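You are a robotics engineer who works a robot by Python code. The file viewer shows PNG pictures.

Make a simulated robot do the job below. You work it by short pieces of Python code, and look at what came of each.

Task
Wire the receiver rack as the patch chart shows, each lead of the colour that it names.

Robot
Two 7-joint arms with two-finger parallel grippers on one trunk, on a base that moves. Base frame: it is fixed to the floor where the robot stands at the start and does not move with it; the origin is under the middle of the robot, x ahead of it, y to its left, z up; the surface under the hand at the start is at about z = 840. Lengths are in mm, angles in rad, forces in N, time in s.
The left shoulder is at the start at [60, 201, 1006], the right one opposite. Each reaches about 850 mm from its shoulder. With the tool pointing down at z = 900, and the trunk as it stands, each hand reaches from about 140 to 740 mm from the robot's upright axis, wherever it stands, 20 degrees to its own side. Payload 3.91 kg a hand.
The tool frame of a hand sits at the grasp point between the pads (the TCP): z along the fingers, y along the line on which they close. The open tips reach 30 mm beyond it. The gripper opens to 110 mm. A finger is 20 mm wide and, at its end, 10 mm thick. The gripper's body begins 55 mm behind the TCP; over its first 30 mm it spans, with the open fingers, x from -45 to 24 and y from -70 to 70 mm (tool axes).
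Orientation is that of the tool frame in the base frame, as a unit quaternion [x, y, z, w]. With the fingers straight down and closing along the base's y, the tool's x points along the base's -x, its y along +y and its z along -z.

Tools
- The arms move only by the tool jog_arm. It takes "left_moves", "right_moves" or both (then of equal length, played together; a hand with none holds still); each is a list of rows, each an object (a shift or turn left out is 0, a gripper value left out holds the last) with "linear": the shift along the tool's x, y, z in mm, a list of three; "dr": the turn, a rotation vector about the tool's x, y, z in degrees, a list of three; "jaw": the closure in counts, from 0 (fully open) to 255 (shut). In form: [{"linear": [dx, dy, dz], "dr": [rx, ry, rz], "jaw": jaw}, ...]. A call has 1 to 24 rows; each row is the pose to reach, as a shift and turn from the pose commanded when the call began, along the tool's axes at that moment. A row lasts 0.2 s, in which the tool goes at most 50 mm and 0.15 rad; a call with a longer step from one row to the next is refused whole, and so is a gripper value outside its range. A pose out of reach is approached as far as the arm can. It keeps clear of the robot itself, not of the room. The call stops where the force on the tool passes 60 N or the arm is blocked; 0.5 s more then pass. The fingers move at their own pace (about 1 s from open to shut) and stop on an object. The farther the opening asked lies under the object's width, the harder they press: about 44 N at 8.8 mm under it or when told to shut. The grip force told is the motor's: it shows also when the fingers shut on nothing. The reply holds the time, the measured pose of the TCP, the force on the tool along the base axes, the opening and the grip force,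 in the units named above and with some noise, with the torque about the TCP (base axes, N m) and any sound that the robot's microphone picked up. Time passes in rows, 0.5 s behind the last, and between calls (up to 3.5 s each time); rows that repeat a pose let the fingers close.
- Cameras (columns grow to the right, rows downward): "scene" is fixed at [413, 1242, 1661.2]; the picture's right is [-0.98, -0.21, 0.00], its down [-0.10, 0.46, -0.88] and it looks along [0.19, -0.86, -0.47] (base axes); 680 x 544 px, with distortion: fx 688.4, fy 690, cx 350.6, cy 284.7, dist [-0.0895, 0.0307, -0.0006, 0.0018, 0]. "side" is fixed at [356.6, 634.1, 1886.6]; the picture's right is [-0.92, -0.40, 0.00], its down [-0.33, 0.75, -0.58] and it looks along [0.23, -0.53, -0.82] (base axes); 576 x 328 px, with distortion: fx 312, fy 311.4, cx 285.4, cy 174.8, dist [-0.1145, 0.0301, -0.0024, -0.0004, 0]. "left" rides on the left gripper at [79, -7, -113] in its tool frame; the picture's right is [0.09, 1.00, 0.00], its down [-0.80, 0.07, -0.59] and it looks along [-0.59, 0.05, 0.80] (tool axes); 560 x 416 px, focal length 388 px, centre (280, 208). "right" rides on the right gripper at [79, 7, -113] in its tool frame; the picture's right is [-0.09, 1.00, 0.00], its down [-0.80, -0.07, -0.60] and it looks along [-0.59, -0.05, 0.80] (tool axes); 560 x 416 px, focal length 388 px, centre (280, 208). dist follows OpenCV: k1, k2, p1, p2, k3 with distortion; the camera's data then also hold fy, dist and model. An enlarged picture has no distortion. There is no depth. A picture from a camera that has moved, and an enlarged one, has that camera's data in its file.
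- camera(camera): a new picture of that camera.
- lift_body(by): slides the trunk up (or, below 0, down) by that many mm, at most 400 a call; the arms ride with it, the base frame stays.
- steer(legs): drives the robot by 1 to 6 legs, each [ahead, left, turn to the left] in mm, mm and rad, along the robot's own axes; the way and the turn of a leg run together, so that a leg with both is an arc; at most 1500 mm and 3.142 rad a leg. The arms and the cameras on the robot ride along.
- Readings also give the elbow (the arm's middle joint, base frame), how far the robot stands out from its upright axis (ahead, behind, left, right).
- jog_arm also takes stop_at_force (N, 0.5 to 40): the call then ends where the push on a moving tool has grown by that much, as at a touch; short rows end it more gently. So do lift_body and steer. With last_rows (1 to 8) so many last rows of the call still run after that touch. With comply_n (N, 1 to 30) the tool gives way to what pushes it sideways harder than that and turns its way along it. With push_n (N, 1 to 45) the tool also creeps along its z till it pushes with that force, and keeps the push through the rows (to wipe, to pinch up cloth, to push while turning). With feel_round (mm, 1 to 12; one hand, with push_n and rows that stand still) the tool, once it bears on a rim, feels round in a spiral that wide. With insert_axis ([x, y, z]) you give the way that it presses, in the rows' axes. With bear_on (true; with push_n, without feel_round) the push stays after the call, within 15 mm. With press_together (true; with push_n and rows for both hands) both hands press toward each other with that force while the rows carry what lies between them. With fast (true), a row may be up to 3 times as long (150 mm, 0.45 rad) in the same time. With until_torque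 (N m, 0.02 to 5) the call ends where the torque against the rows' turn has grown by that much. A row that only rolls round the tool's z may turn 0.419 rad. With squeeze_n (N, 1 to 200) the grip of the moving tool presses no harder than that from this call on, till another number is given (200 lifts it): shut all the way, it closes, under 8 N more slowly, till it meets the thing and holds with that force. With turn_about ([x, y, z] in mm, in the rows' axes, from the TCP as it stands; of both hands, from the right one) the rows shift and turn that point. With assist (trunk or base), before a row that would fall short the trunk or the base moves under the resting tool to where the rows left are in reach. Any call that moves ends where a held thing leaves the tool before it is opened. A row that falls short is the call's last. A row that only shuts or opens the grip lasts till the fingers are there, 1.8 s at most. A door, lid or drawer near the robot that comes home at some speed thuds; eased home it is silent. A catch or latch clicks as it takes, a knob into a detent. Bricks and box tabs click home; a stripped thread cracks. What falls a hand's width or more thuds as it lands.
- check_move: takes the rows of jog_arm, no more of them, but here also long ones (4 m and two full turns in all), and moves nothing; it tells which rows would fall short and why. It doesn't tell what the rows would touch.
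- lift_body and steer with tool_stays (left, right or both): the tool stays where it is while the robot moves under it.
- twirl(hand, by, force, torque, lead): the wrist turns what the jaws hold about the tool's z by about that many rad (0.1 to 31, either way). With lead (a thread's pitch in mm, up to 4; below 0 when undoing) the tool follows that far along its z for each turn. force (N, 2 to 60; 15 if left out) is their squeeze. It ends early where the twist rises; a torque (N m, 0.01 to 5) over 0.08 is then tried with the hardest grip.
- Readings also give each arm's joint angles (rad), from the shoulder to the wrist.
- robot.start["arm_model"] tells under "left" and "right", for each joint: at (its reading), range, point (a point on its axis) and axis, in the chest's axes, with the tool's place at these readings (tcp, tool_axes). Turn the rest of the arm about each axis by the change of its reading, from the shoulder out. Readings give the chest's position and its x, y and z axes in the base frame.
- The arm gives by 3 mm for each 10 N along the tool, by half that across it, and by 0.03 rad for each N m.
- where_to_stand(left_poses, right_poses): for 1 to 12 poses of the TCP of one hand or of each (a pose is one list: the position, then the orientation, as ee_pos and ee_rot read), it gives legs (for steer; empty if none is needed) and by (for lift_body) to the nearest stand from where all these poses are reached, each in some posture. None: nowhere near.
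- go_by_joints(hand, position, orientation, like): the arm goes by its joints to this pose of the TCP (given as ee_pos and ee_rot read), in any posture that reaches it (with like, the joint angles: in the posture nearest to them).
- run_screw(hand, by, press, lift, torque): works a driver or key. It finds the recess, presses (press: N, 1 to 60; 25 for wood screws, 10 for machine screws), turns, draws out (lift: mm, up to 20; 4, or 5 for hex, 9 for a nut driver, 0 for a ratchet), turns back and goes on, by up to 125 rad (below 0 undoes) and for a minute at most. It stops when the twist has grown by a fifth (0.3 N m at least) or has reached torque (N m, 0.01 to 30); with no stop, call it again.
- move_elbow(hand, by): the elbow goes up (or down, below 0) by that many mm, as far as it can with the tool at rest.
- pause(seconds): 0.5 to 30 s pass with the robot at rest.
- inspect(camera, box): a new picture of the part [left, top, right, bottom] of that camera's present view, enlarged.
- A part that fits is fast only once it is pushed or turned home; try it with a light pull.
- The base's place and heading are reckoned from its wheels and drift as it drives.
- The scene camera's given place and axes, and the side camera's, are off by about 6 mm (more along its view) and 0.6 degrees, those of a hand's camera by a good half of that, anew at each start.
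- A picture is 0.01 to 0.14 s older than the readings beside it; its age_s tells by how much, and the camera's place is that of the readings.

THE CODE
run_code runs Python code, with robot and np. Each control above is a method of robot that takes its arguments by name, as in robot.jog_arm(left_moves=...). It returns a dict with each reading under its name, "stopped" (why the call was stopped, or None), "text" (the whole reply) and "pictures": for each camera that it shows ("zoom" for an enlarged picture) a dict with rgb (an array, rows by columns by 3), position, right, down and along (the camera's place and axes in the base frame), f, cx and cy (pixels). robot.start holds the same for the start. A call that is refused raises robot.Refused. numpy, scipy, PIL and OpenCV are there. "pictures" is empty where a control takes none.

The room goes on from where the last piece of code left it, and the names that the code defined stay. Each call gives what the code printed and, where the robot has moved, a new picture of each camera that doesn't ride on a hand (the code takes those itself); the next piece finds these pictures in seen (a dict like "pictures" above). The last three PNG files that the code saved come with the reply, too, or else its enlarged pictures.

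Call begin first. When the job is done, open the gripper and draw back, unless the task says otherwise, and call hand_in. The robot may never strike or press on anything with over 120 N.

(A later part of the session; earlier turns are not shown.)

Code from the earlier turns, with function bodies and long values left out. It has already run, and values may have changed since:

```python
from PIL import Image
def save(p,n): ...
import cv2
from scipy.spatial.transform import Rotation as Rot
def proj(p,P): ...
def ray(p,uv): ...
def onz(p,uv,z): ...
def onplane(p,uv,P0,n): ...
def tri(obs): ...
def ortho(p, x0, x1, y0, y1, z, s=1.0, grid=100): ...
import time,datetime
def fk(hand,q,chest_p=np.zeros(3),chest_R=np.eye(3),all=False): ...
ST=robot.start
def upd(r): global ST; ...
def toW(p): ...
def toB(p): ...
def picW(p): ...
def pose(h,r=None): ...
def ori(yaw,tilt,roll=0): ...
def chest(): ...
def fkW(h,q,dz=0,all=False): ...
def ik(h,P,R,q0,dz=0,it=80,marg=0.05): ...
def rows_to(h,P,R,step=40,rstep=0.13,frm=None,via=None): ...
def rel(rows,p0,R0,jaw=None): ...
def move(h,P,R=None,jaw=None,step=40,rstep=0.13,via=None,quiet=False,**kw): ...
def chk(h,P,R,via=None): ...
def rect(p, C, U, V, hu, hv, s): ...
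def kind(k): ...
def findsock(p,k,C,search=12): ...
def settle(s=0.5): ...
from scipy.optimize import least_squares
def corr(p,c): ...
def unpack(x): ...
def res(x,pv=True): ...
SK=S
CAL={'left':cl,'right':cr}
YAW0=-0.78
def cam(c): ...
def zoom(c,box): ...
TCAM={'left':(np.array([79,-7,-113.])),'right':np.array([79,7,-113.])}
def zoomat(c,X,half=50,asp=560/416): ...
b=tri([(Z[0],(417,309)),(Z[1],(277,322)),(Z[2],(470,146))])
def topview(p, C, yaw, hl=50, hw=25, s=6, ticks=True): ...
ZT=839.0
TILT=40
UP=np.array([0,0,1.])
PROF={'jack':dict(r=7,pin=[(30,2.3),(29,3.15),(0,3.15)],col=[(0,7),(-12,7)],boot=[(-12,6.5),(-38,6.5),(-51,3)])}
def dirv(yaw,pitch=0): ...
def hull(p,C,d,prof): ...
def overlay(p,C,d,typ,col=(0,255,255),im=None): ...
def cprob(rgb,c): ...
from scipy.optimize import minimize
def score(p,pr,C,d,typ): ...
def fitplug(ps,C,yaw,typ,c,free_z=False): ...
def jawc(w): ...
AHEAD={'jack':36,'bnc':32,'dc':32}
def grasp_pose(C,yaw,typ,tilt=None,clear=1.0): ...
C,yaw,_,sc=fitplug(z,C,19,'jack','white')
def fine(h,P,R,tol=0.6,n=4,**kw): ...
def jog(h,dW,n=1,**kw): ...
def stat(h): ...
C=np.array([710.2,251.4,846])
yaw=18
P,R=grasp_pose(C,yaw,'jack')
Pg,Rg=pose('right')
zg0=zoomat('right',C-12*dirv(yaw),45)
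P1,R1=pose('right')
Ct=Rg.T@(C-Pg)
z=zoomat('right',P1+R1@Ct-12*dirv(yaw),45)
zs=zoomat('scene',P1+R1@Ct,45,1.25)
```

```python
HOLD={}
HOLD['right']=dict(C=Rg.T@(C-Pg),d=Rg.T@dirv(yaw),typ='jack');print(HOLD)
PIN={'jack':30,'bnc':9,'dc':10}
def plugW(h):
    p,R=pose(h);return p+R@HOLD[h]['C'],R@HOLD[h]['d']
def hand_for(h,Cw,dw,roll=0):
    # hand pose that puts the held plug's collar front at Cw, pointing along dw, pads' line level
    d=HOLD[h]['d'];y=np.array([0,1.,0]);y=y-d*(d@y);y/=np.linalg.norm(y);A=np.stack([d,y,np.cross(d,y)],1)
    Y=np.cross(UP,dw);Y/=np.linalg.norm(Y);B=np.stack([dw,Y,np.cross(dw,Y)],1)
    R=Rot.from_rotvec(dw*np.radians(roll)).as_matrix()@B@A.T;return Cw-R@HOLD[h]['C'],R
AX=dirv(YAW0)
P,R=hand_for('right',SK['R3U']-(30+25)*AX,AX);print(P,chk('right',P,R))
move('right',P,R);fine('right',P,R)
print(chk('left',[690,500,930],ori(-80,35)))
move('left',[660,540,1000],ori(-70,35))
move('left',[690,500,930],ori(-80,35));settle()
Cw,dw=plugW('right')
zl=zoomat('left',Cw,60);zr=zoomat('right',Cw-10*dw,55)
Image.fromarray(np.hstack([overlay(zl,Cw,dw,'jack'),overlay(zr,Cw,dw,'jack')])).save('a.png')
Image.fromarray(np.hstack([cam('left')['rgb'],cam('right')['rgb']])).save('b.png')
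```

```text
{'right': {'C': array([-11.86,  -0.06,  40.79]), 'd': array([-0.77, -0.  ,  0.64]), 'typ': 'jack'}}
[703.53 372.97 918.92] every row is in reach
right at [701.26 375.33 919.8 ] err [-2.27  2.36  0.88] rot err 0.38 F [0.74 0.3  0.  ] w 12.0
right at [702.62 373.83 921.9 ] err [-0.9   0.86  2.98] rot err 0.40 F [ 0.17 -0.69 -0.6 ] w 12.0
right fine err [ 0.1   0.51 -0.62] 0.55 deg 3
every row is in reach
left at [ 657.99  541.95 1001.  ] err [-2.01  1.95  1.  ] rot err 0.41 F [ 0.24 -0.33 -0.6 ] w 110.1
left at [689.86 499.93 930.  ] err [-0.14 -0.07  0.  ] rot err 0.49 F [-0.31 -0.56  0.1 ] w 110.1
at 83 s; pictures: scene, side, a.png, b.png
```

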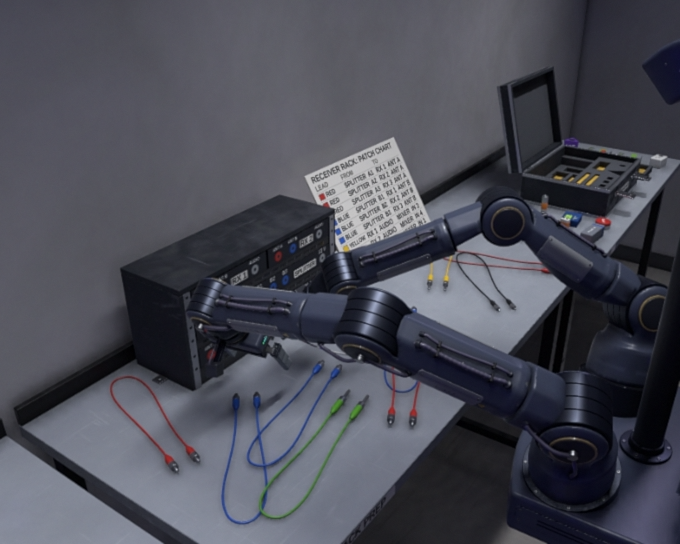

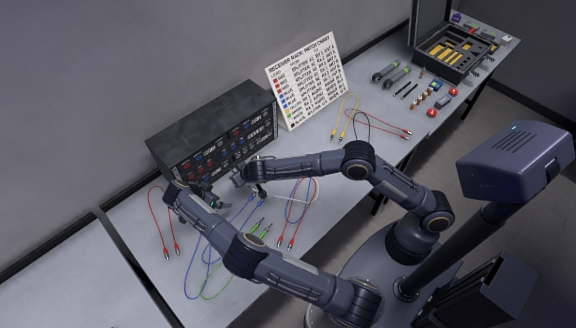

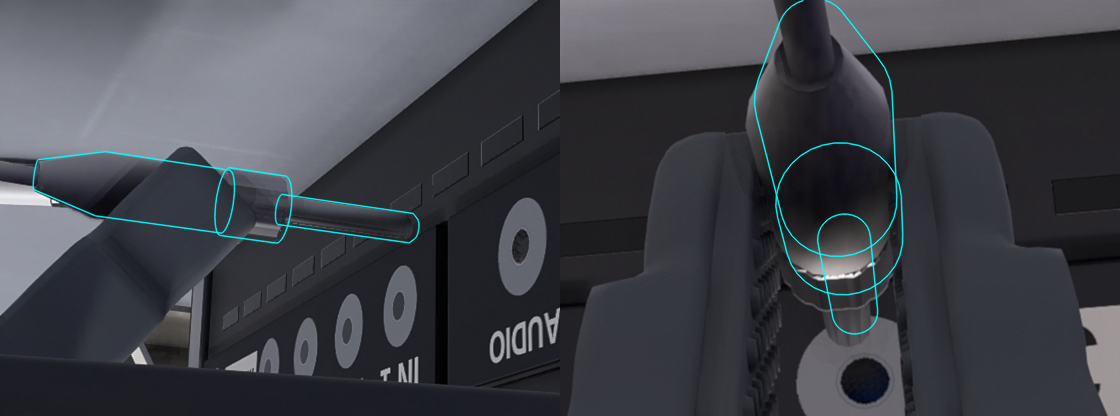

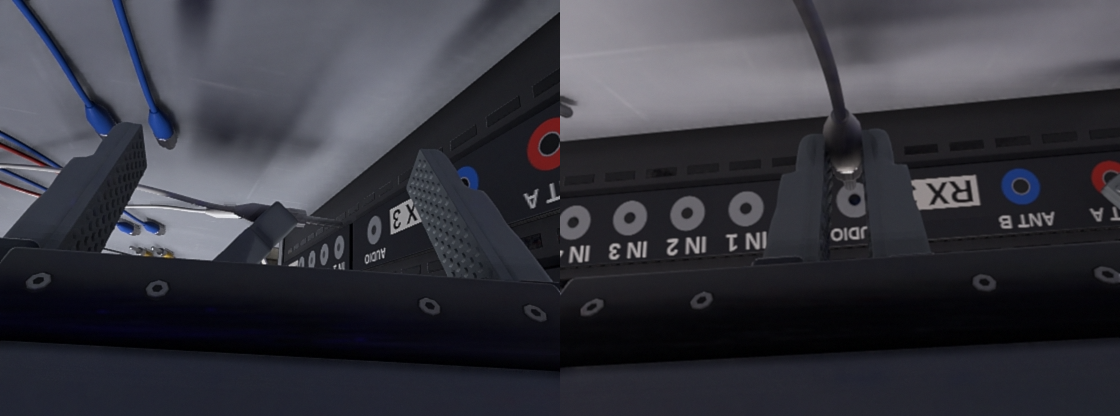

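```python
def fullprof(typ):return PROF[typ]['pin']+PROF[typ]['col']+PROF[typ]['boot']
def frame(d):
    u=np.cross(UP,d);u/=np.linalg.norm(u);return np.stack([d,u,np.cross(d,u)],1)
def edge_pts(p,C,d,typ):
    # visible model edge points and their tangents, in the plug's frame
    F=frame(d);o=F.T@(p['position']-C);pf=fullprof(typ);X=[];T=[]
    for s,r in pf:
        a=np.linspace(0,2*np.pi,int(r*9),endpoint=False)
        X+=list(np.stack([np.full_like(a,s),r*np.cos(a),r*np.sin(a)],1));T+=list(np.stack([0*a,-np.sin(a),np.cos(a)],1))
    rho=np.hypot(o[1],o[2]);ph=np.arctan2(o[2],o[1]);fs=rho/np.linalg.norm(o)
    for (s0,r0),(s1,r1) in zip(pf[:-1],pf[1:]):
        if abs(s0-s1)<2:continue
        k=(r1-r0)/(s1-s0);c=(r0+k*(o[0]-s0))/rho
        if abs(c)>=1:continue
        for sg in(-1,1):
            a=ph+sg*np.arccos(c);e=np.array([0,np.cos(a),np.sin(a)]);A=np.array([s0,0,0])+r0*e;B=np.array([s1,0,0])+r1*e
            for t in np.linspace(0.05,0.95,max(2,int(abs(s0-s1)*fs*1.4))):X.append(A+(B-A)*t);T.append((B-A)/np.linalg.norm(B-A))
    X=np.array(X);T=np.array(T);D=o-X;D/=np.linalg.norm(D,axis=1)[:,None]
    Q=X[:,None]+D[:,None]*np.arange(0.7,80,0.7)[None,:,None]
    ss=np.array([s for s,r in pf])[::-1]+np.arange(len(pf))*1e-4;rr=np.array([r for s,r in pf])[::-1]
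    ins=(np.hypot(Q[...,1],Q[...,2])<np.interp(Q[...,0],ss,rr,left=PROF[typ].get('cab',2),right=0)-0.08).any(1)
    return X[~ins],T[~ins]
from scipy.ndimage import map_coordinates
def grads(p,sg):
    g=np.log(p['rgb'].astype(np.float32)+12);g=cv2.GaussianBlur(g,(0,0),sg)
    return cv2.Sobel(g,cv2.CV_32F,1,0,ksize=3)/8*sg*2.5,cv2.Sobel(g,cv2.CV_32F,0,1,ksize=3)/8*sg*2.5
def escore(p,G,X,T,C,d):
    F=frame(d);W=C+X@F.T;uv=proj(p,W);t=proj(p,W+0.2*T@F.T)-uv;t/=np.linalg.norm(t,axis=1)[:,None]+1e-9
    m=uv.astype(np.float32)[None];gx=cv2.remap(G[0],m[...,0],m[...,1],cv2.INTER_LINEAR)[0];gy=cv2.remap(G[1],m[...,0],m[...,1],cv2.INTER_LINEAR)[0]
    gn=np.linalg.norm(gx*t[:,1:2]-gy*t[:,0:1],axis=1)/1.7;gt=np.linalg.norm(gx*t[:,0:1]+gy*t[:,1:2],axis=1)/1.7
    return np.mean(np.sqrt(np.tanh(gn/0.35)+0.02)-np.sqrt(np.tanh(gt/0.35)+0.02))
def efit(ps,C,d,typ,sig=(1.5,1,2.5,1.5,4),starts=14,seed=0):
    # sig: along, side, up (mm), yaw, pitch (deg)
    rng=np.random.default_rng(seed);F=frame(d);sig=np.array(sig,float);b=-18.
    def un(x):
        x=x*sig;d2=F@dirv(x[3],x[4]);return C+b*d+F@x[:3]-b*d2,d2
    best=[np.zeros(5)]+[rng.normal(size=5)*0.9 for i in range(starts)]
    E=[edge_pts(p,C,d,typ) for p in ps]
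    for mm,keep in[(0.6,4),(0.25,1),(0.14,1)]:
        Gs=[grads(p,max(0.8,mm*p['f']/np.linalg.norm(p['position']-C))) for p in ps]
        f=lambda x:-np.mean([escore(p,G,*e,*un(x)) for p,G,e in zip(ps,Gs,E)])+0.004*(x@x)
        out=[minimize(f,x,method='Nelder-Mead',options=dict(initial_simplex=np.vstack([x,x+mm*np.eye(5)]),xatol=0.02,fatol=2e-4,maxfev=300)) for x in best]
        out.sort(key=lambda s:s.fun);best=[s.x for s in out[:keep]];E=[edge_pts(p,*un(best[0]),typ) for p in ps]
    print('efit d(along,side,up,yaw,pitch)',best[0]*sig,'score %.2f'%-out[0].fun);return un(best[0])
def overlay(p,C,d,typ,col=(0,255,255),gain=True):
    im=np.ascontiguousarray(p['rgb']).copy()
    if gain:im=(255*(im/255.)**0.7).astype(np.uint8)
    X,T=edge_pts(p,C,d,typ)
    for u,v in proj(p,C+X@frame(d).T):cv2.circle(im,(int(u*16),int(v*16)),10,col,-1,cv2.LINE_AA,4)
    return im
t0=time.time();C2,d2=efit([zl,zr],Cw,dw,'jack');C3,d3=efit([zr],Cw,dw,'jack');print(time.time()-t0,C2,d2,C3,d3)
Image.fromarray(np.vstack([np.hstack([overlay(zl,c,d,'jack'),overlay(zr,c,d,'jack')]) for c,d in[(C2,d2),(C3,d3)]])).save('a.png')
```

```text
efit d(along,side,up,yaw,pitch) [-0.31 -0.79  2.39 -0.26 -0.69] score 0.13
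efit d(along,side,up,yaw,pitch) [ 1.59 -0.23  2.79 -1.03 -5.52] score 0.13
2.933560848236084 [738.76 372.09 896.77] [ 1.   -0.02 -0.02] [740.57 372.38 895.64] [ 0.99 -0.04 -0.1 ]
at 83 s; pictures: a.png
```

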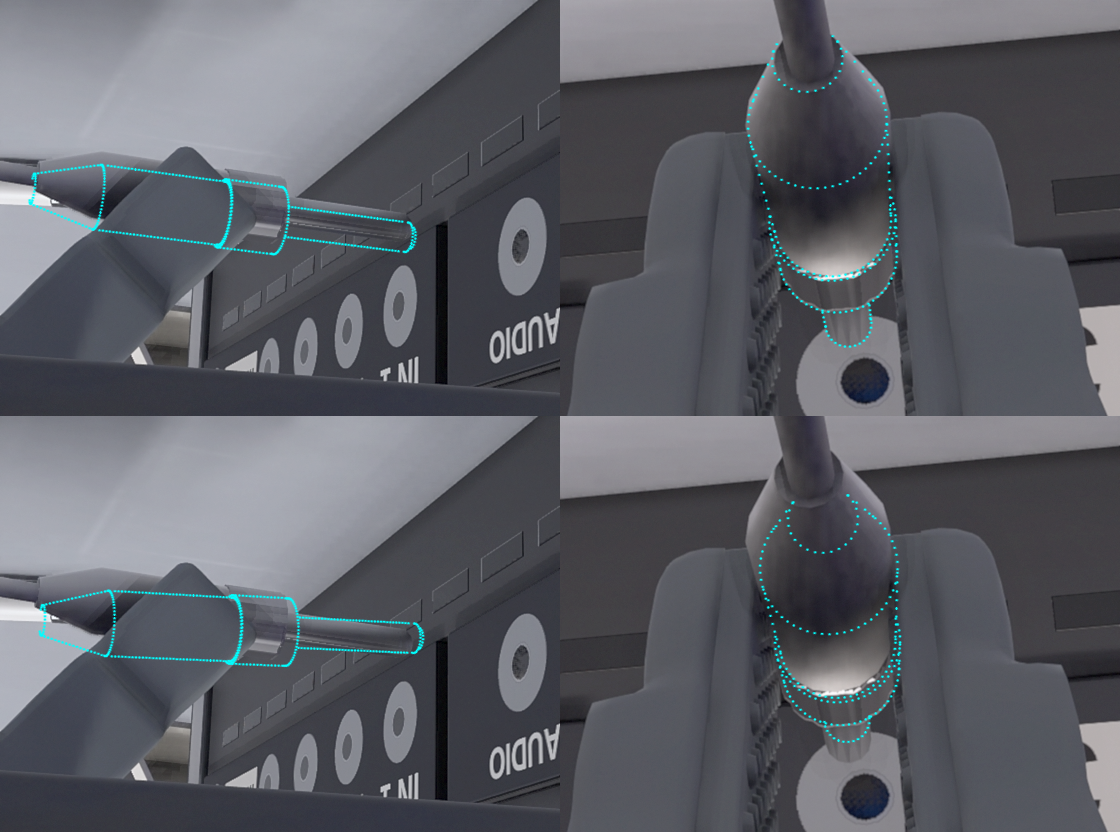

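```python
def sockres(p,thr=0.9):
    out={}
    for k in SK:
        d=findsock(p,k,SK[k],8)
        if d and d[1]>thr:out[k]=(d[2]-SK[k],round(d[1],2))
    return out
for i in range(2):
    settle();stat('right');stat('left')
    print('R',sockres(cam('right')));print('L',sockres(cam('left'),0.85))
print(sockres(zl,0.8),sockres(zr,0.7))
print(ST['text'])
```

```text
right [703.91 373.59 918.3 ] F [ 0.33  0.24 -0.1 ] M [0.01 0.02 0.02] w 12.0 g 44.5
left [689.97 500.19 929.9 ] F [-0.85 -0.56  0.1 ] M [ 0.    0.   -0.02] w 110.1 g 0.1
R {'R3B': (array([ 0.  , -0.03,  1.9 ]), 0.99), 'IN1': (array([0.  , 0.22, 2.02]), 1.0), 'IN2': (array([0.  , 0.26, 2.01]), 0.99), 'IN3': (array([0.  , 0.3 , 2.03]), 0.99)}
L {'R3U': (array([ 0.  ,  0.3 , -0.35]), 0.98), 'IN1': (array([ 0.  ,  0.16, -0.39]), 0.96), 'IN2': (array([ 0.  , -0.09, -0.46]), 0.94)}
right [703.91 373.59 918.3 ] F [-0.7  -0.39 -0.1 ] M [ 0.03  0.01 -0.01] w 12.0 g 44.5
left [690.06 500.23 929.9 ] F [ 0.   -0.54  0.6 ] M [-0.02 -0.02 -0.02] w 110.1 g 0.0
R {'R3B': (array([ 0.  , -0.02,  1.89]), 0.99), 'IN1': (array([0.  , 0.22, 2.01]), 1.0), 'IN2': (array([0.  , 0.26, 2.  ]), 0.99), 'IN3': (array([0.  , 0.3 , 2.01]), 0.99)}
L {'R3U': (array([ 0.  ,  0.29, -0.35]), 0.98), 'IN1': (array([ 0.  ,  0.13, -0.38]), 0.96), 'IN2': (array([ 0.  , -0.1 , -0.46]), 0.94)}
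{'R3U': (array([ 0.  ,  0.82, -0.04]), 0.97), 'IN1': (array([ 0.  ,  0.87, -0.01]), 0.96), 'IN2': (array([ 0.  ,  0.86, -0.02]), 0.95), 'IN3': (array([ 0.  ,  1.02, -0.4 ]), 0.84)} {}
clock: 84.4
left_ee_pos: [827.2, 205.3, 929.9]
left_ee_rot: [0.74, 0.601, -0.237, 0.188]
left_force: [-0.2, -0.5, 0.6]
left_mean force: [0.14, -0.35, 0.03]
left_moment: [-0.03, -0.01, -0.02]
left_grip_width: 110.1
left_gripper_force: 0.0
left_joint angles: [0.314, 0.984, 0.305, 0.752, 0.016, 1.367, -1.564]
left_elbow: [559.1, 420.0, 1151.1]
right_ee_pos: [792.6, 82.7, 918.3]
right_ee_rot: [0.189, 0.921, -0.066, 0.333]
right_force: [-0.8, -0.1, -0.1]
right_mean force: [0.13, 0.22, -0.24]
right_moment: [0.03, 0.0, -0.01]
right_grip_width: 12.0
right_gripper_force: 44.5
right_joint angles: [-0.691, 1.204, -0.206, 0.937, -0.733, 0.728, 1.04]
right_elbow: [386.7, 58.1, 1189.6]
trunk travel left (down, up): [-450.0, 140.0]
robot x, y, heading: [124.9, 217.7, -0.386]
stands out: [728.0, 287.0, 423.0, 297.0]
chest position: [128.4, 221.5, 1006.0]
chest axes: [[0.9273, -0.3742, -0.0028], [0.3742, 0.9274, -0.0013], [0.0031, 0.0001, 1.0]]
at 84 s; pictures: scene, side
```

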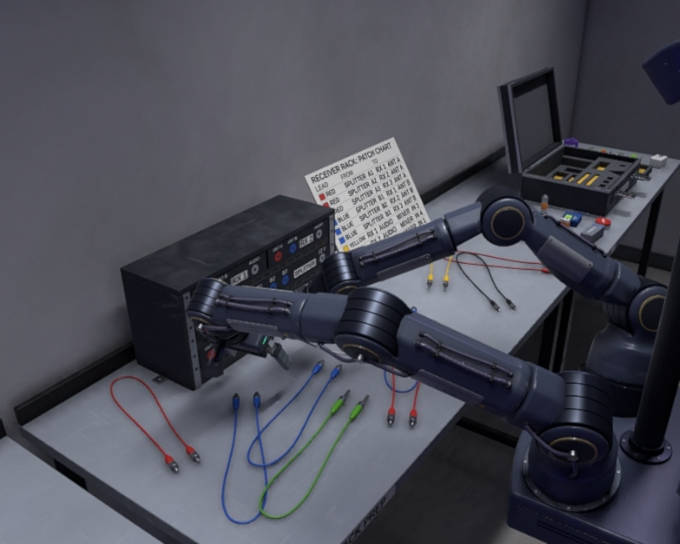

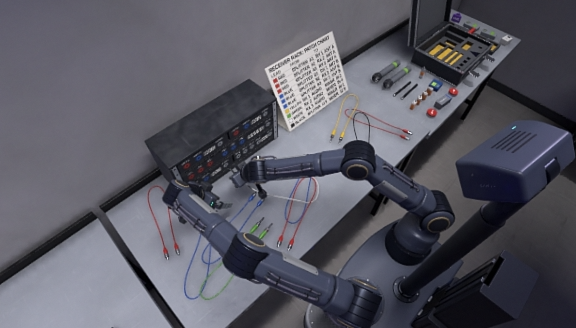

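```python
def efit(ps,C,d,typ,sig=(1.0,1,2.0,1.2,3),N=2500,seed=0):
    rng=np.random.default_rng(seed);F=frame(d);sig=np.array(sig,float);b=-18.
    def un(x):
        x=x*sig;d2=F@dirv(x[3],x[4]);return C+b*d+F@x[:3]-b*d2,d2
    E=[edge_pts(p,C,d,typ) for p in ps]
    for stg,(mm,keep) in enumerate([(0.35,4),(0.2,1),(0.13,1)]):
        Gs=[grads(p,max(0.8,mm*p['f']/np.linalg.norm(p['position']-C))) for p in ps]
        f=lambda x:-np.mean([escore(p,G,*e,*un(x)) for p,G,e in zip(ps,Gs,E)])+0.004*(x@x)
        if stg==0:
            X=rng.normal(size=(N,5))*[0.6,1,1,0.8,0.9];v=np.array([f(x) for x in X]);best=X[np.argsort(v)[:14]]
        out=[minimize(f,x,method='Nelder-Mead',options=dict(initial_simplex=np.vstack([x,x+mm*np.eye(5)]),xatol=0.02,fatol=2e-4,maxfev=300)) for x in best]
        out.sort(key=lambda s:s.fun);best=[s.x for s in out[:keep]];E=[edge_pts(p,*un(best[0]),typ) for p in ps]
    print('efit d(along,side,up,yaw,pitch)',best[0]*sig,'score %.2f'%-out[0].fun);return un(best[0])
def refit(h,**kw):
    Cw,dw=plugW(h);typ=HOLD[h]['typ'];z=zoomat(h,Cw-12*dw,52);C2,d2=efit([z],Cw,dw,typ,**kw)
    p,R=pose(h);HOLD[h]['C']=R.T@(C2-p);HOLD[h]['d']=R.T@d2;return overlay(z,C2,d2,typ)
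def sockoff(h,k):
    o=sockres(cam(h),0.94)
    if not o:print('no sockets seen');return np.zeros(3)
    w=np.array([1/(30+np.linalg.norm(SK[j]-SK[k]))**2 for j in o]);v=np.array([o[j][0] for j in o])
    off=(w@v)/w.sum();print('socket offset',off,'from',list(o),'spread',v.std(0));return off
def tiperr(h,k,off):
    Cw,dw=plugW(h);tip=Cw+PIN[HOLD[h]['typ']]*dw;e=frame(AX).T@(tip-SK[k]-off);dd=frame(AX).T@dw
    return np.r_[e,np.degrees(dd[1:])]
def align(h,k,gap,off,tol=0.45,n=6):
    typ=HOLD[h]['typ'];P,R=hand_for(h,SK[k]+off-(PIN[typ]+gap)*AX,AX)
    for i in range(n):
        e=tiperr(h,k,off)
        if np.hypot(e[1],e[2])<tol and abs(e[0]+gap)<1.2 and np.hypot(e[3],e[4])<0.7:break
        p,r=pose(h);g=1.0 if np.linalg.norm(p-P)>4 else 0.75
        if np.hypot(e[3],e[4])<0.45:
            tgt=p-g*frame(AX)@np.array([e[0]+gap,e[1],e[2]]);res_=move(h,tgt,r,quiet=True,step=20)
        else:res_=move(h,p+g*(P-p),r@Rot.from_rotvec(g*Rot.from_matrix(r.T@R).as_rotvec()).as_matrix(),quiet=True,step=20)
        if res_.get('stopped'):break
    print('tip err (along,side,up,yaw,pitch)',tiperr(h,k,off),i)
im1=refit('right');off=sockoff('right','R3U');align('right','R3U',5,off)
off=sockoff('right','R3U');print(tiperr('right','R3U',off))
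Cw,dw=plugW('right');zl=zoomat('left',Cw+15*dw,45);zr=zoomat('right',Cw,45)
Image.fromarray(np.vstack([np.hstack([im1,overlay(zr,Cw,dw,'jack')]),np.hstack([zl['rgb'],zr['rgb']])])).save('a.png')
```

```text
efit d(along,side,up,yaw,pitch) [ 0.33 -0.5   1.96 -0.55 -0.4 ] score 0.20
socket offset [0.   0.18 1.98] from ['R3B', 'IN1', 'IN2', 'IN3'] spread [0.   0.13 0.05]
tip err (along,side,up,yaw,pitch) [-5.16  0.28  1.15  0.04  0.15] 5
socket offset [ 0.   -0.09  0.81] from ['R3B', 'IN1', 'IN2', 'IN3'] spread [0.   0.11 0.08]
[-5.17  0.55  2.33  0.04  0.15]
at 88 s; pictures: scene, side, a.png
```

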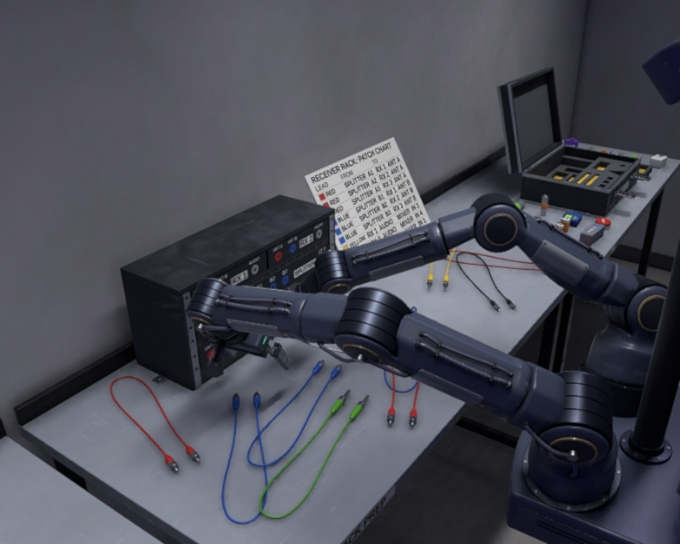

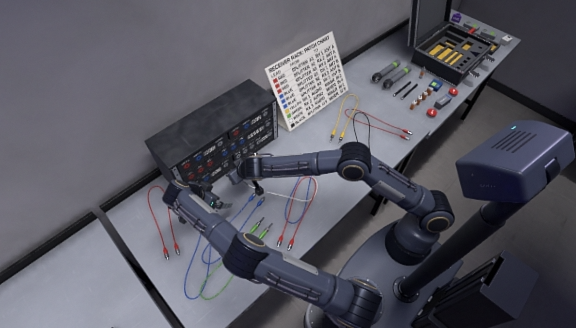

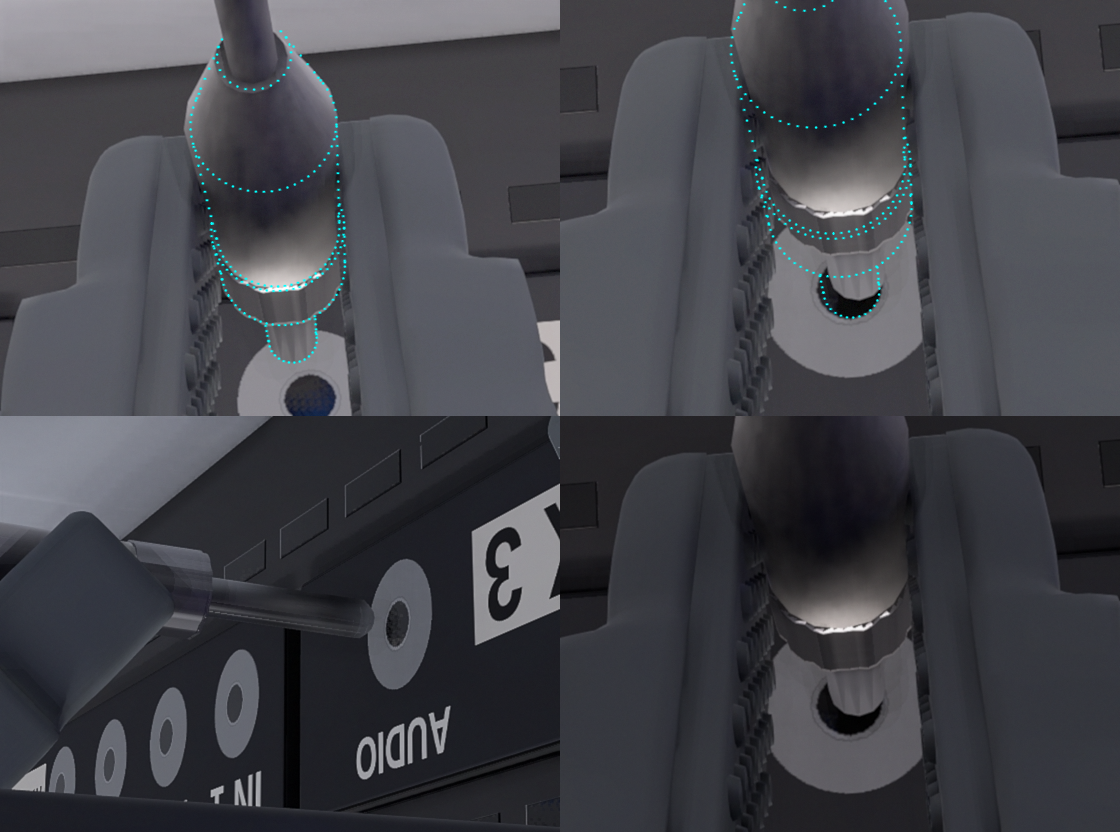

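```python
def camrel(h):
    r=robot.camera(camera=h);p=picW(r['pictures'][h]);P,R=pose(h)
    return R.T@(p['position']-P),R.T@p['along'],R.T@p['right'],p['position'],list(r.keys())
print(pose('right')[0],camrel('right'))
for i in range(3):
    settle();print(pose('right')[0],camrel('right')[:4],sockoff('right','R3U'))
np.set_printoptions(precision=4)
for h in['left','right']:print(camrel(h)[:3])
np.set_printoptions(precision=2)
```

```text
[722.83 373.47 919.8 ] (array([  78.43,    6.69, -112.29]), array([-0.59, -0.05,  0.8 ]), array([-0.09,  1.  , -0.  ]), array([590.33, 380.55, 954.4 ]), ['stopped', 'text', 'taken', 'pictures'])
socket offset [ 0.   -0.23  0.6 ] from ['R3B', 'IN1', 'IN2', 'IN3'] spread [0.   0.11 0.08]
[722.88 373.6  919.7 ] (array([  78.5 ,    6.66, -112.35]), array([-0.59, -0.05,  0.8 ]), array([-0.09,  1.  , -0.  ]), array([590.29, 380.64, 954.3 ])) [ 0.   -0.23  0.6 ]
socket offset [ 0.   -0.2   0.59] from ['R3B', 'IN1', 'IN2', 'IN3'] spread [0.   0.12 0.08]
[722.79 373.56 919.6 ] (array([  78.43,    6.69, -112.29]), array([-0.59, -0.05,  0.8 ]), array([-0.09,  1.  , -0.  ]), array([590.29, 380.64, 954.2 ])) [ 0.   -0.2   0.59]
socket offset [ 0.   -0.21  0.67] from ['R3B', 'IN1', 'IN2', 'IN3'] spread [0.   0.12 0.09]
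[722.79 373.56 919.7 ] (array([  78.43,    6.69, -112.29]), array([-0.59, -0.05,  0.8 ]), array([-0.09,  1.  , -0.  ]), array([590.29, 380.64, 954.3 ])) [ 0.   -0.21  0.67]
(array([  79.7011,   -6.6525, -113.9588]), array([-0.5922,  0.0529,  0.8041]), array([0.0895, 0.996 , 0.0005]))
(array([  78.4268,    6.6949, -112.2856]), array([-0.5926, -0.0523,  0.8038]), array([-0.089 ,  0.9961, -0.0007]))
at 90 s; pictures: scene, side
```

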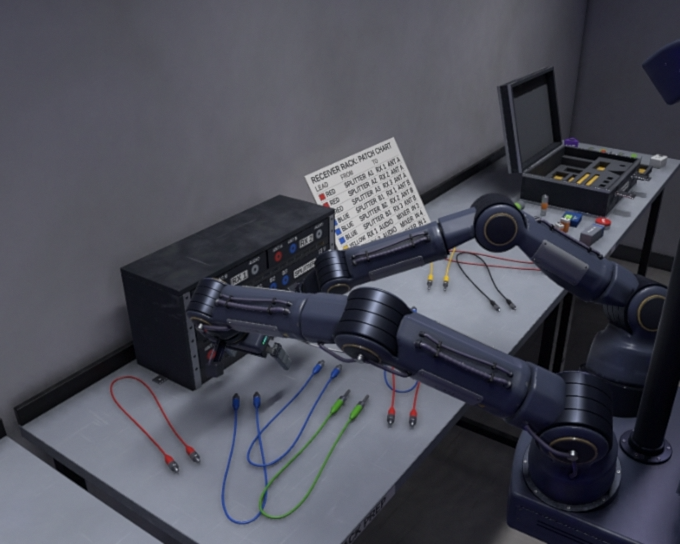

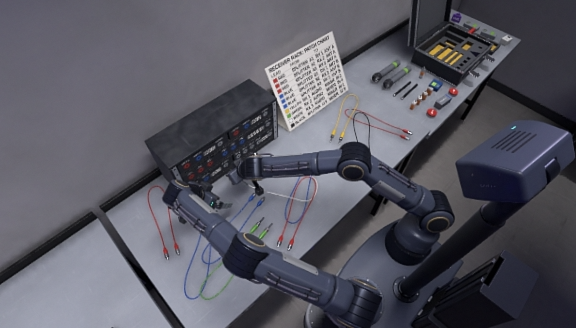

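```python
ims=[]
for dv in [(-8,0,0),(0,0,4),(0,0,-4),(0,0,-4),(0,0,1),(0,0,1),(0,0,1),(0,0,1),(0,2,0),(0,-2,0)]:
    a=pose('right')[0];jog('right',dv);b=pose('right')[0];c=camrel('right');print(dv,b-a,c[0],end=' ');sockoff('right','R3U')
    ims.append(cam('right')['rgb'][100:220,240:330])
Image.fromarray(np.hstack(ims)).save('a.png')
```

```text
(-8, 0, 0) [-7.24 -0.23  0.4 ] [  79.63    6.9  -112.8 ] socket offset [ 0.   -0.32  0.11] from ['R3B', 'IN1', 'IN2', 'IN3'] spread [0.   0.15 0.08]
(0, 0, 4) [-1.91 -0.34  4.1 ] [  79.36    6.98 -111.32] socket offset [ 0.   -0.54 -0.87] from ['R3B', 'IN1', 'IN2', 'IN3'] spread [0.   0.32 0.1 ]
(0, 0, -4) [-0.15  1.45 -6.9 ] [  76.85    6.46 -113.78] socket offset [ 0.   -0.27  0.05] from ['R3B', 'IN1', 'IN2', 'IN3'] spread [0.   0.4  0.05]
(0, 0, -4) [ 0.76 -0.02 -2.1 ] [  78.81    6.63 -111.83] socket offset [ 0.    0.75 -0.05] from ['R3B', 'IN1', 'IN2', 'IN3'] spread [0.   0.15 0.02]
(0, 0, 1) [-0.09 -0.04  0.2 ] [  78.7     6.52 -111.81] socket offset [ 0.    0.75 -0.04] from ['R3B', 'IN1', 'IN2', 'IN3'] spread [0.   0.13 0.01]
(0, 0, 1) [ 0.93 -0.7   2.2 ] [  81.66    7.04 -112.48] socket offset [ 0.   -0.67 -1.65] from ['R3B', 'IN1', 'IN2', 'IN3'] spread [0.   0.74 0.09]
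(0, 0, 1) [-0.28  0.43  0.1 ] [  78.87    5.58 -113.52] socket offset [ 0.   -1.12  0.12] from ['R3B', 'IN1', 'IN2', 'IN3'] spread [0.   0.43 0.09]
(0, 0, 1) [ 0.19 -0.46  2.8 ] [  80.46    5.49 -111.59] socket offset [ 0.   -1.2  -0.07] from ['R3B', 'IN1', 'IN2', 'IN3'] spread [0.   0.07 0.01]
(0, 2, 0) [-0.38  2.54 -1.3 ] [  78.97    6.74 -112.3 ] socket offset [ 0.    0.2  -0.08] from ['R3B', 'IN1', 'IN2', 'IN3'] spread [0.   0.21 0.02]
(0, -2, 0) [ 1.47 -1.78  1.  ] [  80.55    5.71 -113.11] socket offset [ 0.   -0.63  0.97] from ['R3B', 'IN1', 'IN2', 'IN3'] spread [0.   0.25 0.01]
at 97 s; pictures: scene, side, a.png
```

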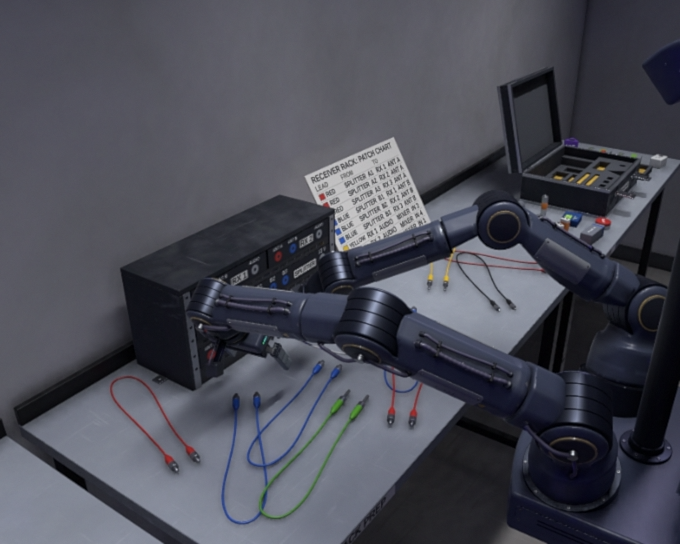

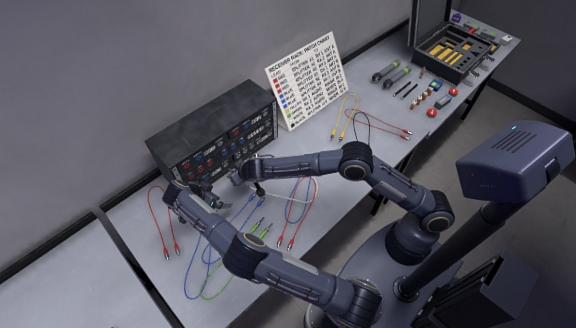

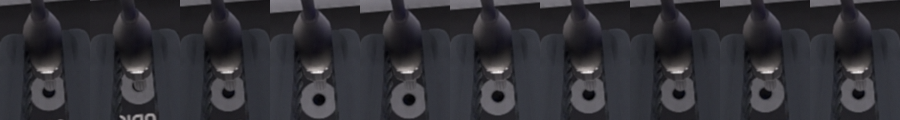

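```python
def _camT(h):
    s=1 if h=='left' else -1;al=np.array([-0.5924,s*0.0526,0.8040]);al/=np.linalg.norm(al);ri=np.array([s*0.0893,0.996,0]);ri-=al*(al@ri);ri/=np.linalg.norm(ri)
    return corr(dict(position=TCAM[h],right=ri,down=np.cross(al,ri),along=al),CAL[h])
CT={h:_camT(h) for h in CAL}
def axes(p):return np.stack([p['right'],p['down'],p['along']],1)
def toolpose(p,h):
    R=axes(p)@axes(CT[h]).T;return p['position']-R@CT[h]['position'],R
def intool(p,h):
    q=dict(p);q.update({k:CT[h][k] for k in['position','right','down','along']});return q
def setpose(p,h,P,R):
    q=dict(p);q['position']=P+R@CT[h]['position'];q['right'],q['down'],q['along']=(R@axes(CT[h])).T;return q
def locate(h,thr=0.94,search=8,sp=1.5,sr=0.15,verbose=False):
    p=cam(h);ob=[(k,d[0]) for k in SK if (d:=findsock(p,k,SK[k],search)) and d[1]>thr]
    if not ob:print('no sockets seen');return toolpose(p,h)+(p,0)
    X=np.array([SK[k] for k,_ in ob]);U=np.array([u for _,u in ob])
    s=least_squares(lambda x:np.r_[((proj(corr(p,x),X)-U)/0.15).ravel(),x[:3]/sp,x[3:]/sr],np.zeros(6),loss='soft_l1')
    q=corr(p,s.x)
    if verbose:print('locate',[k for k,_ in ob],'shift',q['position']-p['position'],s.x[3:],'rms %.2f'%np.sqrt(np.mean((proj(q,X)-U)**2)))
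    return toolpose(q,h)+(q,len(ob))
def held_zoom(h,half=52,back=12):
    H=HOLD[h];uv=proj(dict(CT[h],f=388.2,cx=280,cy=208),H['C']-back*H['d'])[0];hw=half*560/416
    return zoom(h,[uv[0]-hw,uv[1]-half,uv[0]+hw,uv[1]+half])
def refit(h,**kw):
    z=held_zoom(h);P,R=toolpose(z,h);H=HOLD[h];C2,d2=efit([z],P+R@H['C'],R@H['d'],H['typ'],**kw)
    H['C']=R.T@(C2-P);H['d']=R.T@d2;return overlay(z,C2,d2,H['typ'])
def held_view(h,back=5):
    z=held_zoom(h,back=back);P,R=toolpose(z,h);H=HOLD[h];return overlay(z,P+R@H['C'],R@H['d'],H['typ'])
def tiperr(h,k,P,R):
    H=HOLD[h];dw=R@H['d'];tip=P+R@H['C']+PIN[H['typ']]*dw;F=frame(AX)
    return np.r_[F.T@(tip-SK[k]),np.degrees((F.T@dw)[1:])]
def moverel(h,P0,R0,P,R,step=20,**kw):
    rows=rows_to(h,P,R,step,0.1,frm=(P0,R0));return upd(robot.jog_arm(**{h+'_moves':rel(rows,P0,R0)},**kw))
def align(h,k,gap,tol=0.3,n=6):
    typ=HOLD[h]['typ'];Pt,Rt=hand_for(h,SK[k]-(PIN[typ]+gap)*AX,AX)
    for i in range(n+1):
        P,R,q,m=locate(h);e=tiperr(h,k,P,R);print('  tip',e,m)
        if m==0 or i==n or(np.hypot(e[1],e[2])<tol and abs(e[0]+gap)<1.2 and np.hypot(e[3],e[4])<0.7):break
        if np.hypot(e[3],e[4])<0.5:r=moverel(h,P,R,P-frame(AX)@np.array([e[0]+gap,e[1],e[2]]),R)
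        else:r=moverel(h,P,R,Pt,Rt)
        if r.get('stopped'):break
    return e
im1=refit('right');print(HOLD);locate('right',verbose=True)
align('right','R3U',4)
Cw,dw=plugW('right');zl=zoomat('left',Cw+15*dw,45)
Image.fromarray(np.vstack([np.hstack([im1,held_view('right')]),np.hstack([zl['rgb'],zl['rgb']*0])])).save('a.png')
```

```text
efit d(along,side,up,yaw,pitch) [ 0.08  1.04 -2.23  0.06 -0.38] score 0.18
{'right': {'C': array([-11.84,   0.34,  41.45]), 'd': array([-0.76, -0.01,  0.65]), 'typ': 'jack'}}
locate ['R3B', 'IN1', 'IN2', 'IN3'] shift [ 0.62  0.53 -1.04] [ 0.03 -0.01 -0.  ] rms 0.01
  tip [-12.42   1.87  -0.82   0.16  -0.26] 4
  tip [-4.47 -0.69  0.52  0.14 -0.32] 4
  tip [-3.98 -0.04  0.21  0.12 -0.29] 4
at 98 s; pictures: scene, side, a.png
```

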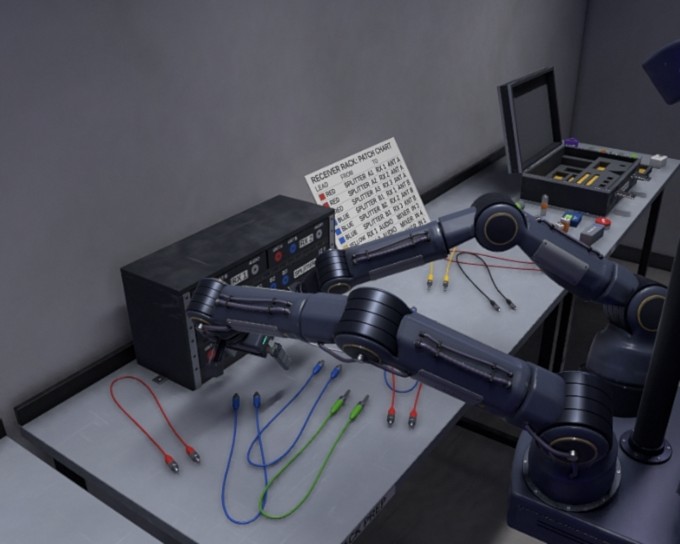

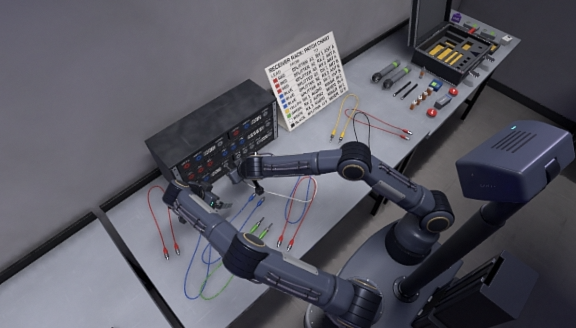

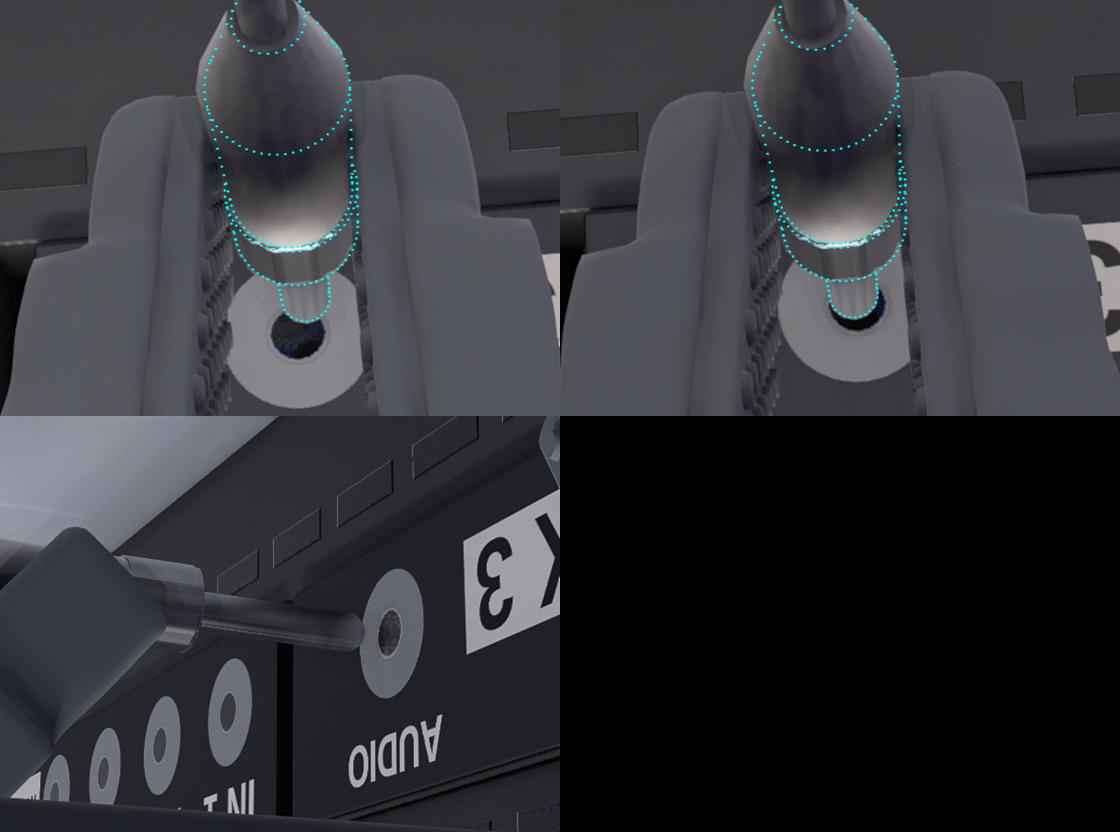

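```python
def sound(r):return [l for l in r['text'].split('\n') if 'sound' in l or 'click' in l or 'hear' in l]
def prog(h,k):
    P,R,q,m=locate(h);e=tiperr(h,k,P,R);print('  depth',e,m,'F',toW(ST[h+'_force']),'M',toW(ST[h+'_moment']),sound(ST));return e
for i in range(6):
    r=jog('right',5*AX,n=3,stop_at_force=6);e=prog('right','R3U')
    if r['stopped']:break
zl=zoomat('left',SK['R3U']-15*AX,45)
Image.fromarray(np.hstack([zl['rgb'],held_view('right')])).save('a.png')
```

```text
depth [ 0.63  0.09 -0.14  0.13 -0.24] 4 F [-0.13  0.59 -0.2 ] M [-0.   -0.02  0.05] []
  depth [ 5.84  0.16 -0.79  0.18 -0.3 ] 4 F [ 0.07  0.89 -0.1 ] M [ 0.   -0.05  0.03] []
  depth [10.38  0.19 -0.59  0.14 -0.54] 4 F [-1.02  0.66 -1.  ] M [0.01 0.13 0.  ] []
  depth [14.46  0.22 -0.57  0.06 -0.61] 4 F [-4.22  0.02 -1.7 ] M [0.01 0.13 0.02] []
  depth [18.9   0.18 -0.6   0.11 -0.58] 3 F [-5.25 -1.15 -0.6 ] M [-0.04  0.19 -0.03] []
STOPPED: stopped in row 3 (right hand): the force on the tool changed by as much as was asked; the commanded pose now lies on the row's line, as far along as the tool got
  depth [22.3   0.2  -0.62  0.15 -0.3 ] 3 F [0.54 0.   0.  ] M [-0.02  0.02 -0.01] []
at 105 s; pictures: scene, side, a.png
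```

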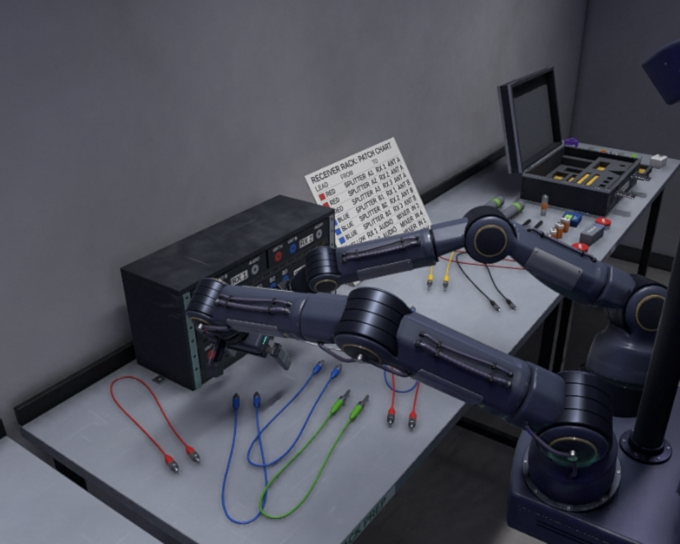

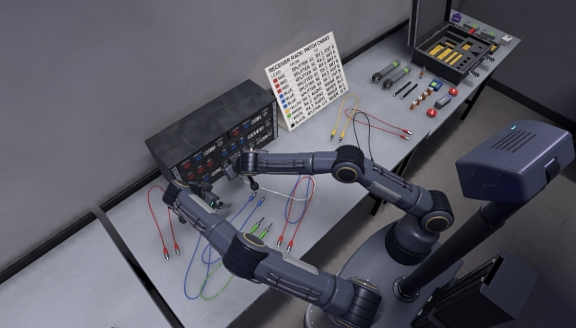

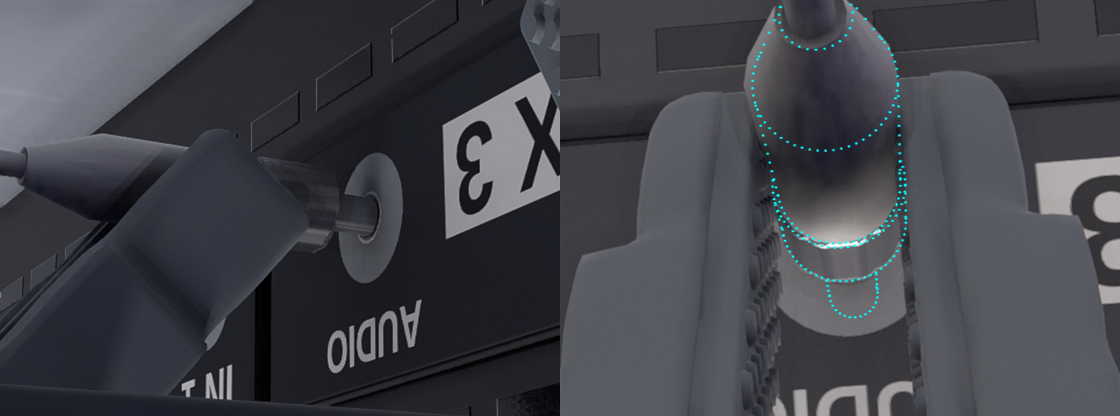

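```python
for i in range(8):
    r=jog('right',2*AX,n=2,stop_at_force=20);e=prog('right','R3U')
    if r['stopped'] or -toW(ST['right_force'])[0]>26 or e[0]>31:break
print(r['text'])
zl=zoomat('left',SK['R3U']-15*AX,45)
Image.fromarray(np.hstack([zl['rgb'],held_view('right')])).save('a.png')
```

```text
depth [22.3   0.2  -0.6   0.14 -0.29] 3 F [-1.21  0.05  1.2 ] M [ 0.01 -0.05 -0.03] []
  depth [22.32  0.19 -0.66  0.04 -0.7 ] 3 F [-6.98 -0.88  1.2 ] M [-0.03  0.15 -0.03] []
  depth [23.45  0.18 -0.65  0.03 -0.67] 3 F [-9.15 -0.57  1.4 ] M [-0.05  0.09 -0.07] []
  depth [26.1   0.23 -0.65  0.03 -0.7 ] 3 F [-9.43 -1.76  0.8 ] M [ 0.01  0.11 -0.11] []
  depth [27.64  0.24 -0.71  0.03 -0.8 ] 3 F [-8.43 -1.03  2.3 ] M [-0.06  0.09 -0.05] []
  depth [29.22  0.23 -0.72 -0.15 -0.82] 3 F [-8.98 -2.87  1.5 ] M [-0.07  0.12 -0.13] []
  depth [31.11  0.25 -0.75 -0.12 -0.96] 3 F [-10.87  -2.45   0.7 ] M [-0.04  0.17 -0.18] ['heard: snap']
clock: 109.9
left_ee_pos: [826.7, 205.3, 930.1]
left_ee_rot: [0.739, 0.601, -0.237, 0.188]
left_force: [-0.1, -0.2, -0.4]
left_moment: [0.0, 0.01, 0.06]
left_grip_width: 110.1
left_gripper_force: 0.1
left_joint angles: [0.314, 0.986, 0.304, 0.749, 0.016, 1.368, -1.564]
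left_elbow: [558.8, 421.9, 1154.5]
right_ee_pos: [843.1, 61.8, 920.6]
right_ee_rot: [0.182, 0.923, -0.067, 0.332]
right_force: [-11.0, 1.8, 0.7]
right_moment: [0.03, 0.17, -0.18]
right_grip_width: 12.0
right_gripper_force: 43.9
right_joint angles: [-0.583, 1.381, -0.127, 0.539, -0.667, 0.871, 0.815]
right_elbow: [420.1, 47.8, 1130.4]
right joints allow a turn about the tool's z of: [2.269, -3.84]
trunk travel left (down, up): [-450.0, 140.0]
robot x, y, heading: [124.9, 217.7, -0.386]
stands out: [753.0, 287.0, 422.0, 296.0]
chest position: [126.2, 222.2, 1006.5]
chest axes: [[0.9274, -0.3742, -0.002], [0.3742, 0.9274, -0.001], [0.0022, 0.0002, 1.0]]
heard: snap
at 110 s; pictures: scene, side, a.png
```

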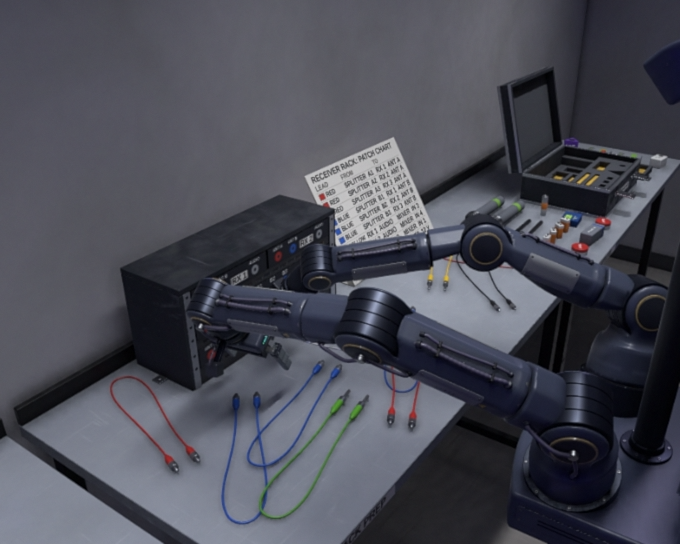

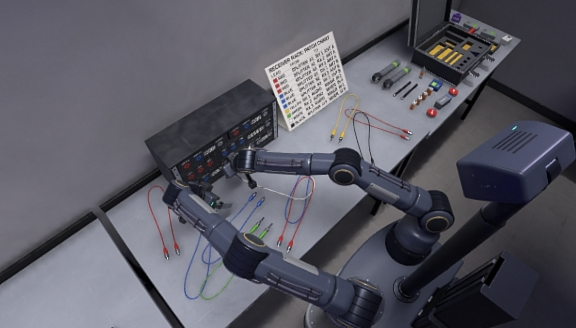

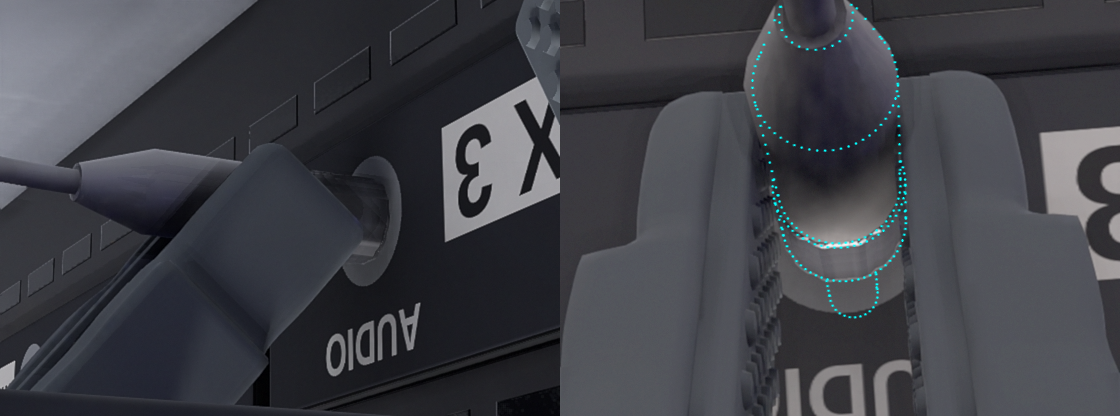

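```python
r=jog('right',2*AX,n=2,stop_at_force=12);e=prog('right','R3U')
for i in range(8):
    r=jog('right',-1.2*AX,n=1);e=prog('right','R3U')
    if toW(ST['right_force'])[0]>3.5:break
```

```text
depth [31.12  0.26 -0.8  -0.22 -1.05] 3 F [-18.32  -2.98   1.9 ] M [-0.09  0.21 -0.18] []
  depth [31.13  0.27 -0.8  -0.23 -1.03] 3 F [-16.01  -3.88   2.4 ] M [-0.07  0.23 -0.17] []
  depth [31.13  0.26 -0.77 -0.18 -0.93] 3 F [-14.03  -2.11   1.4 ] M [-0.08  0.12 -0.16] []
  depth [31.13  0.26 -0.74 -0.09 -0.82] 3 F [-9.86 -1.5   2.1 ] M [-0.07  0.08 -0.14] []
  depth [31.13  0.29 -0.67 -0.11 -0.59] 3 F [-4.94 -0.59  1.5 ] M [-0.04  0.09 -0.1 ] []
  depth [31.13  0.29 -0.69  0.03 -0.62] 3 F [-2.97 -0.12 -1.1 ] M [-0.01  0.13 -0.07] []
  depth [31.1   0.32 -0.59  0.15 -0.32] 3 F [ 1.85  1.29 -0.6 ] M [ 0.01  0.06 -0.02] []
  depth [31.07  0.31 -0.53  0.23 -0.13] 3 F [4.12 0.48 0.8 ] M [ 0.   -0.06  0.02] []
at 114 s; pictures: scene, side
```

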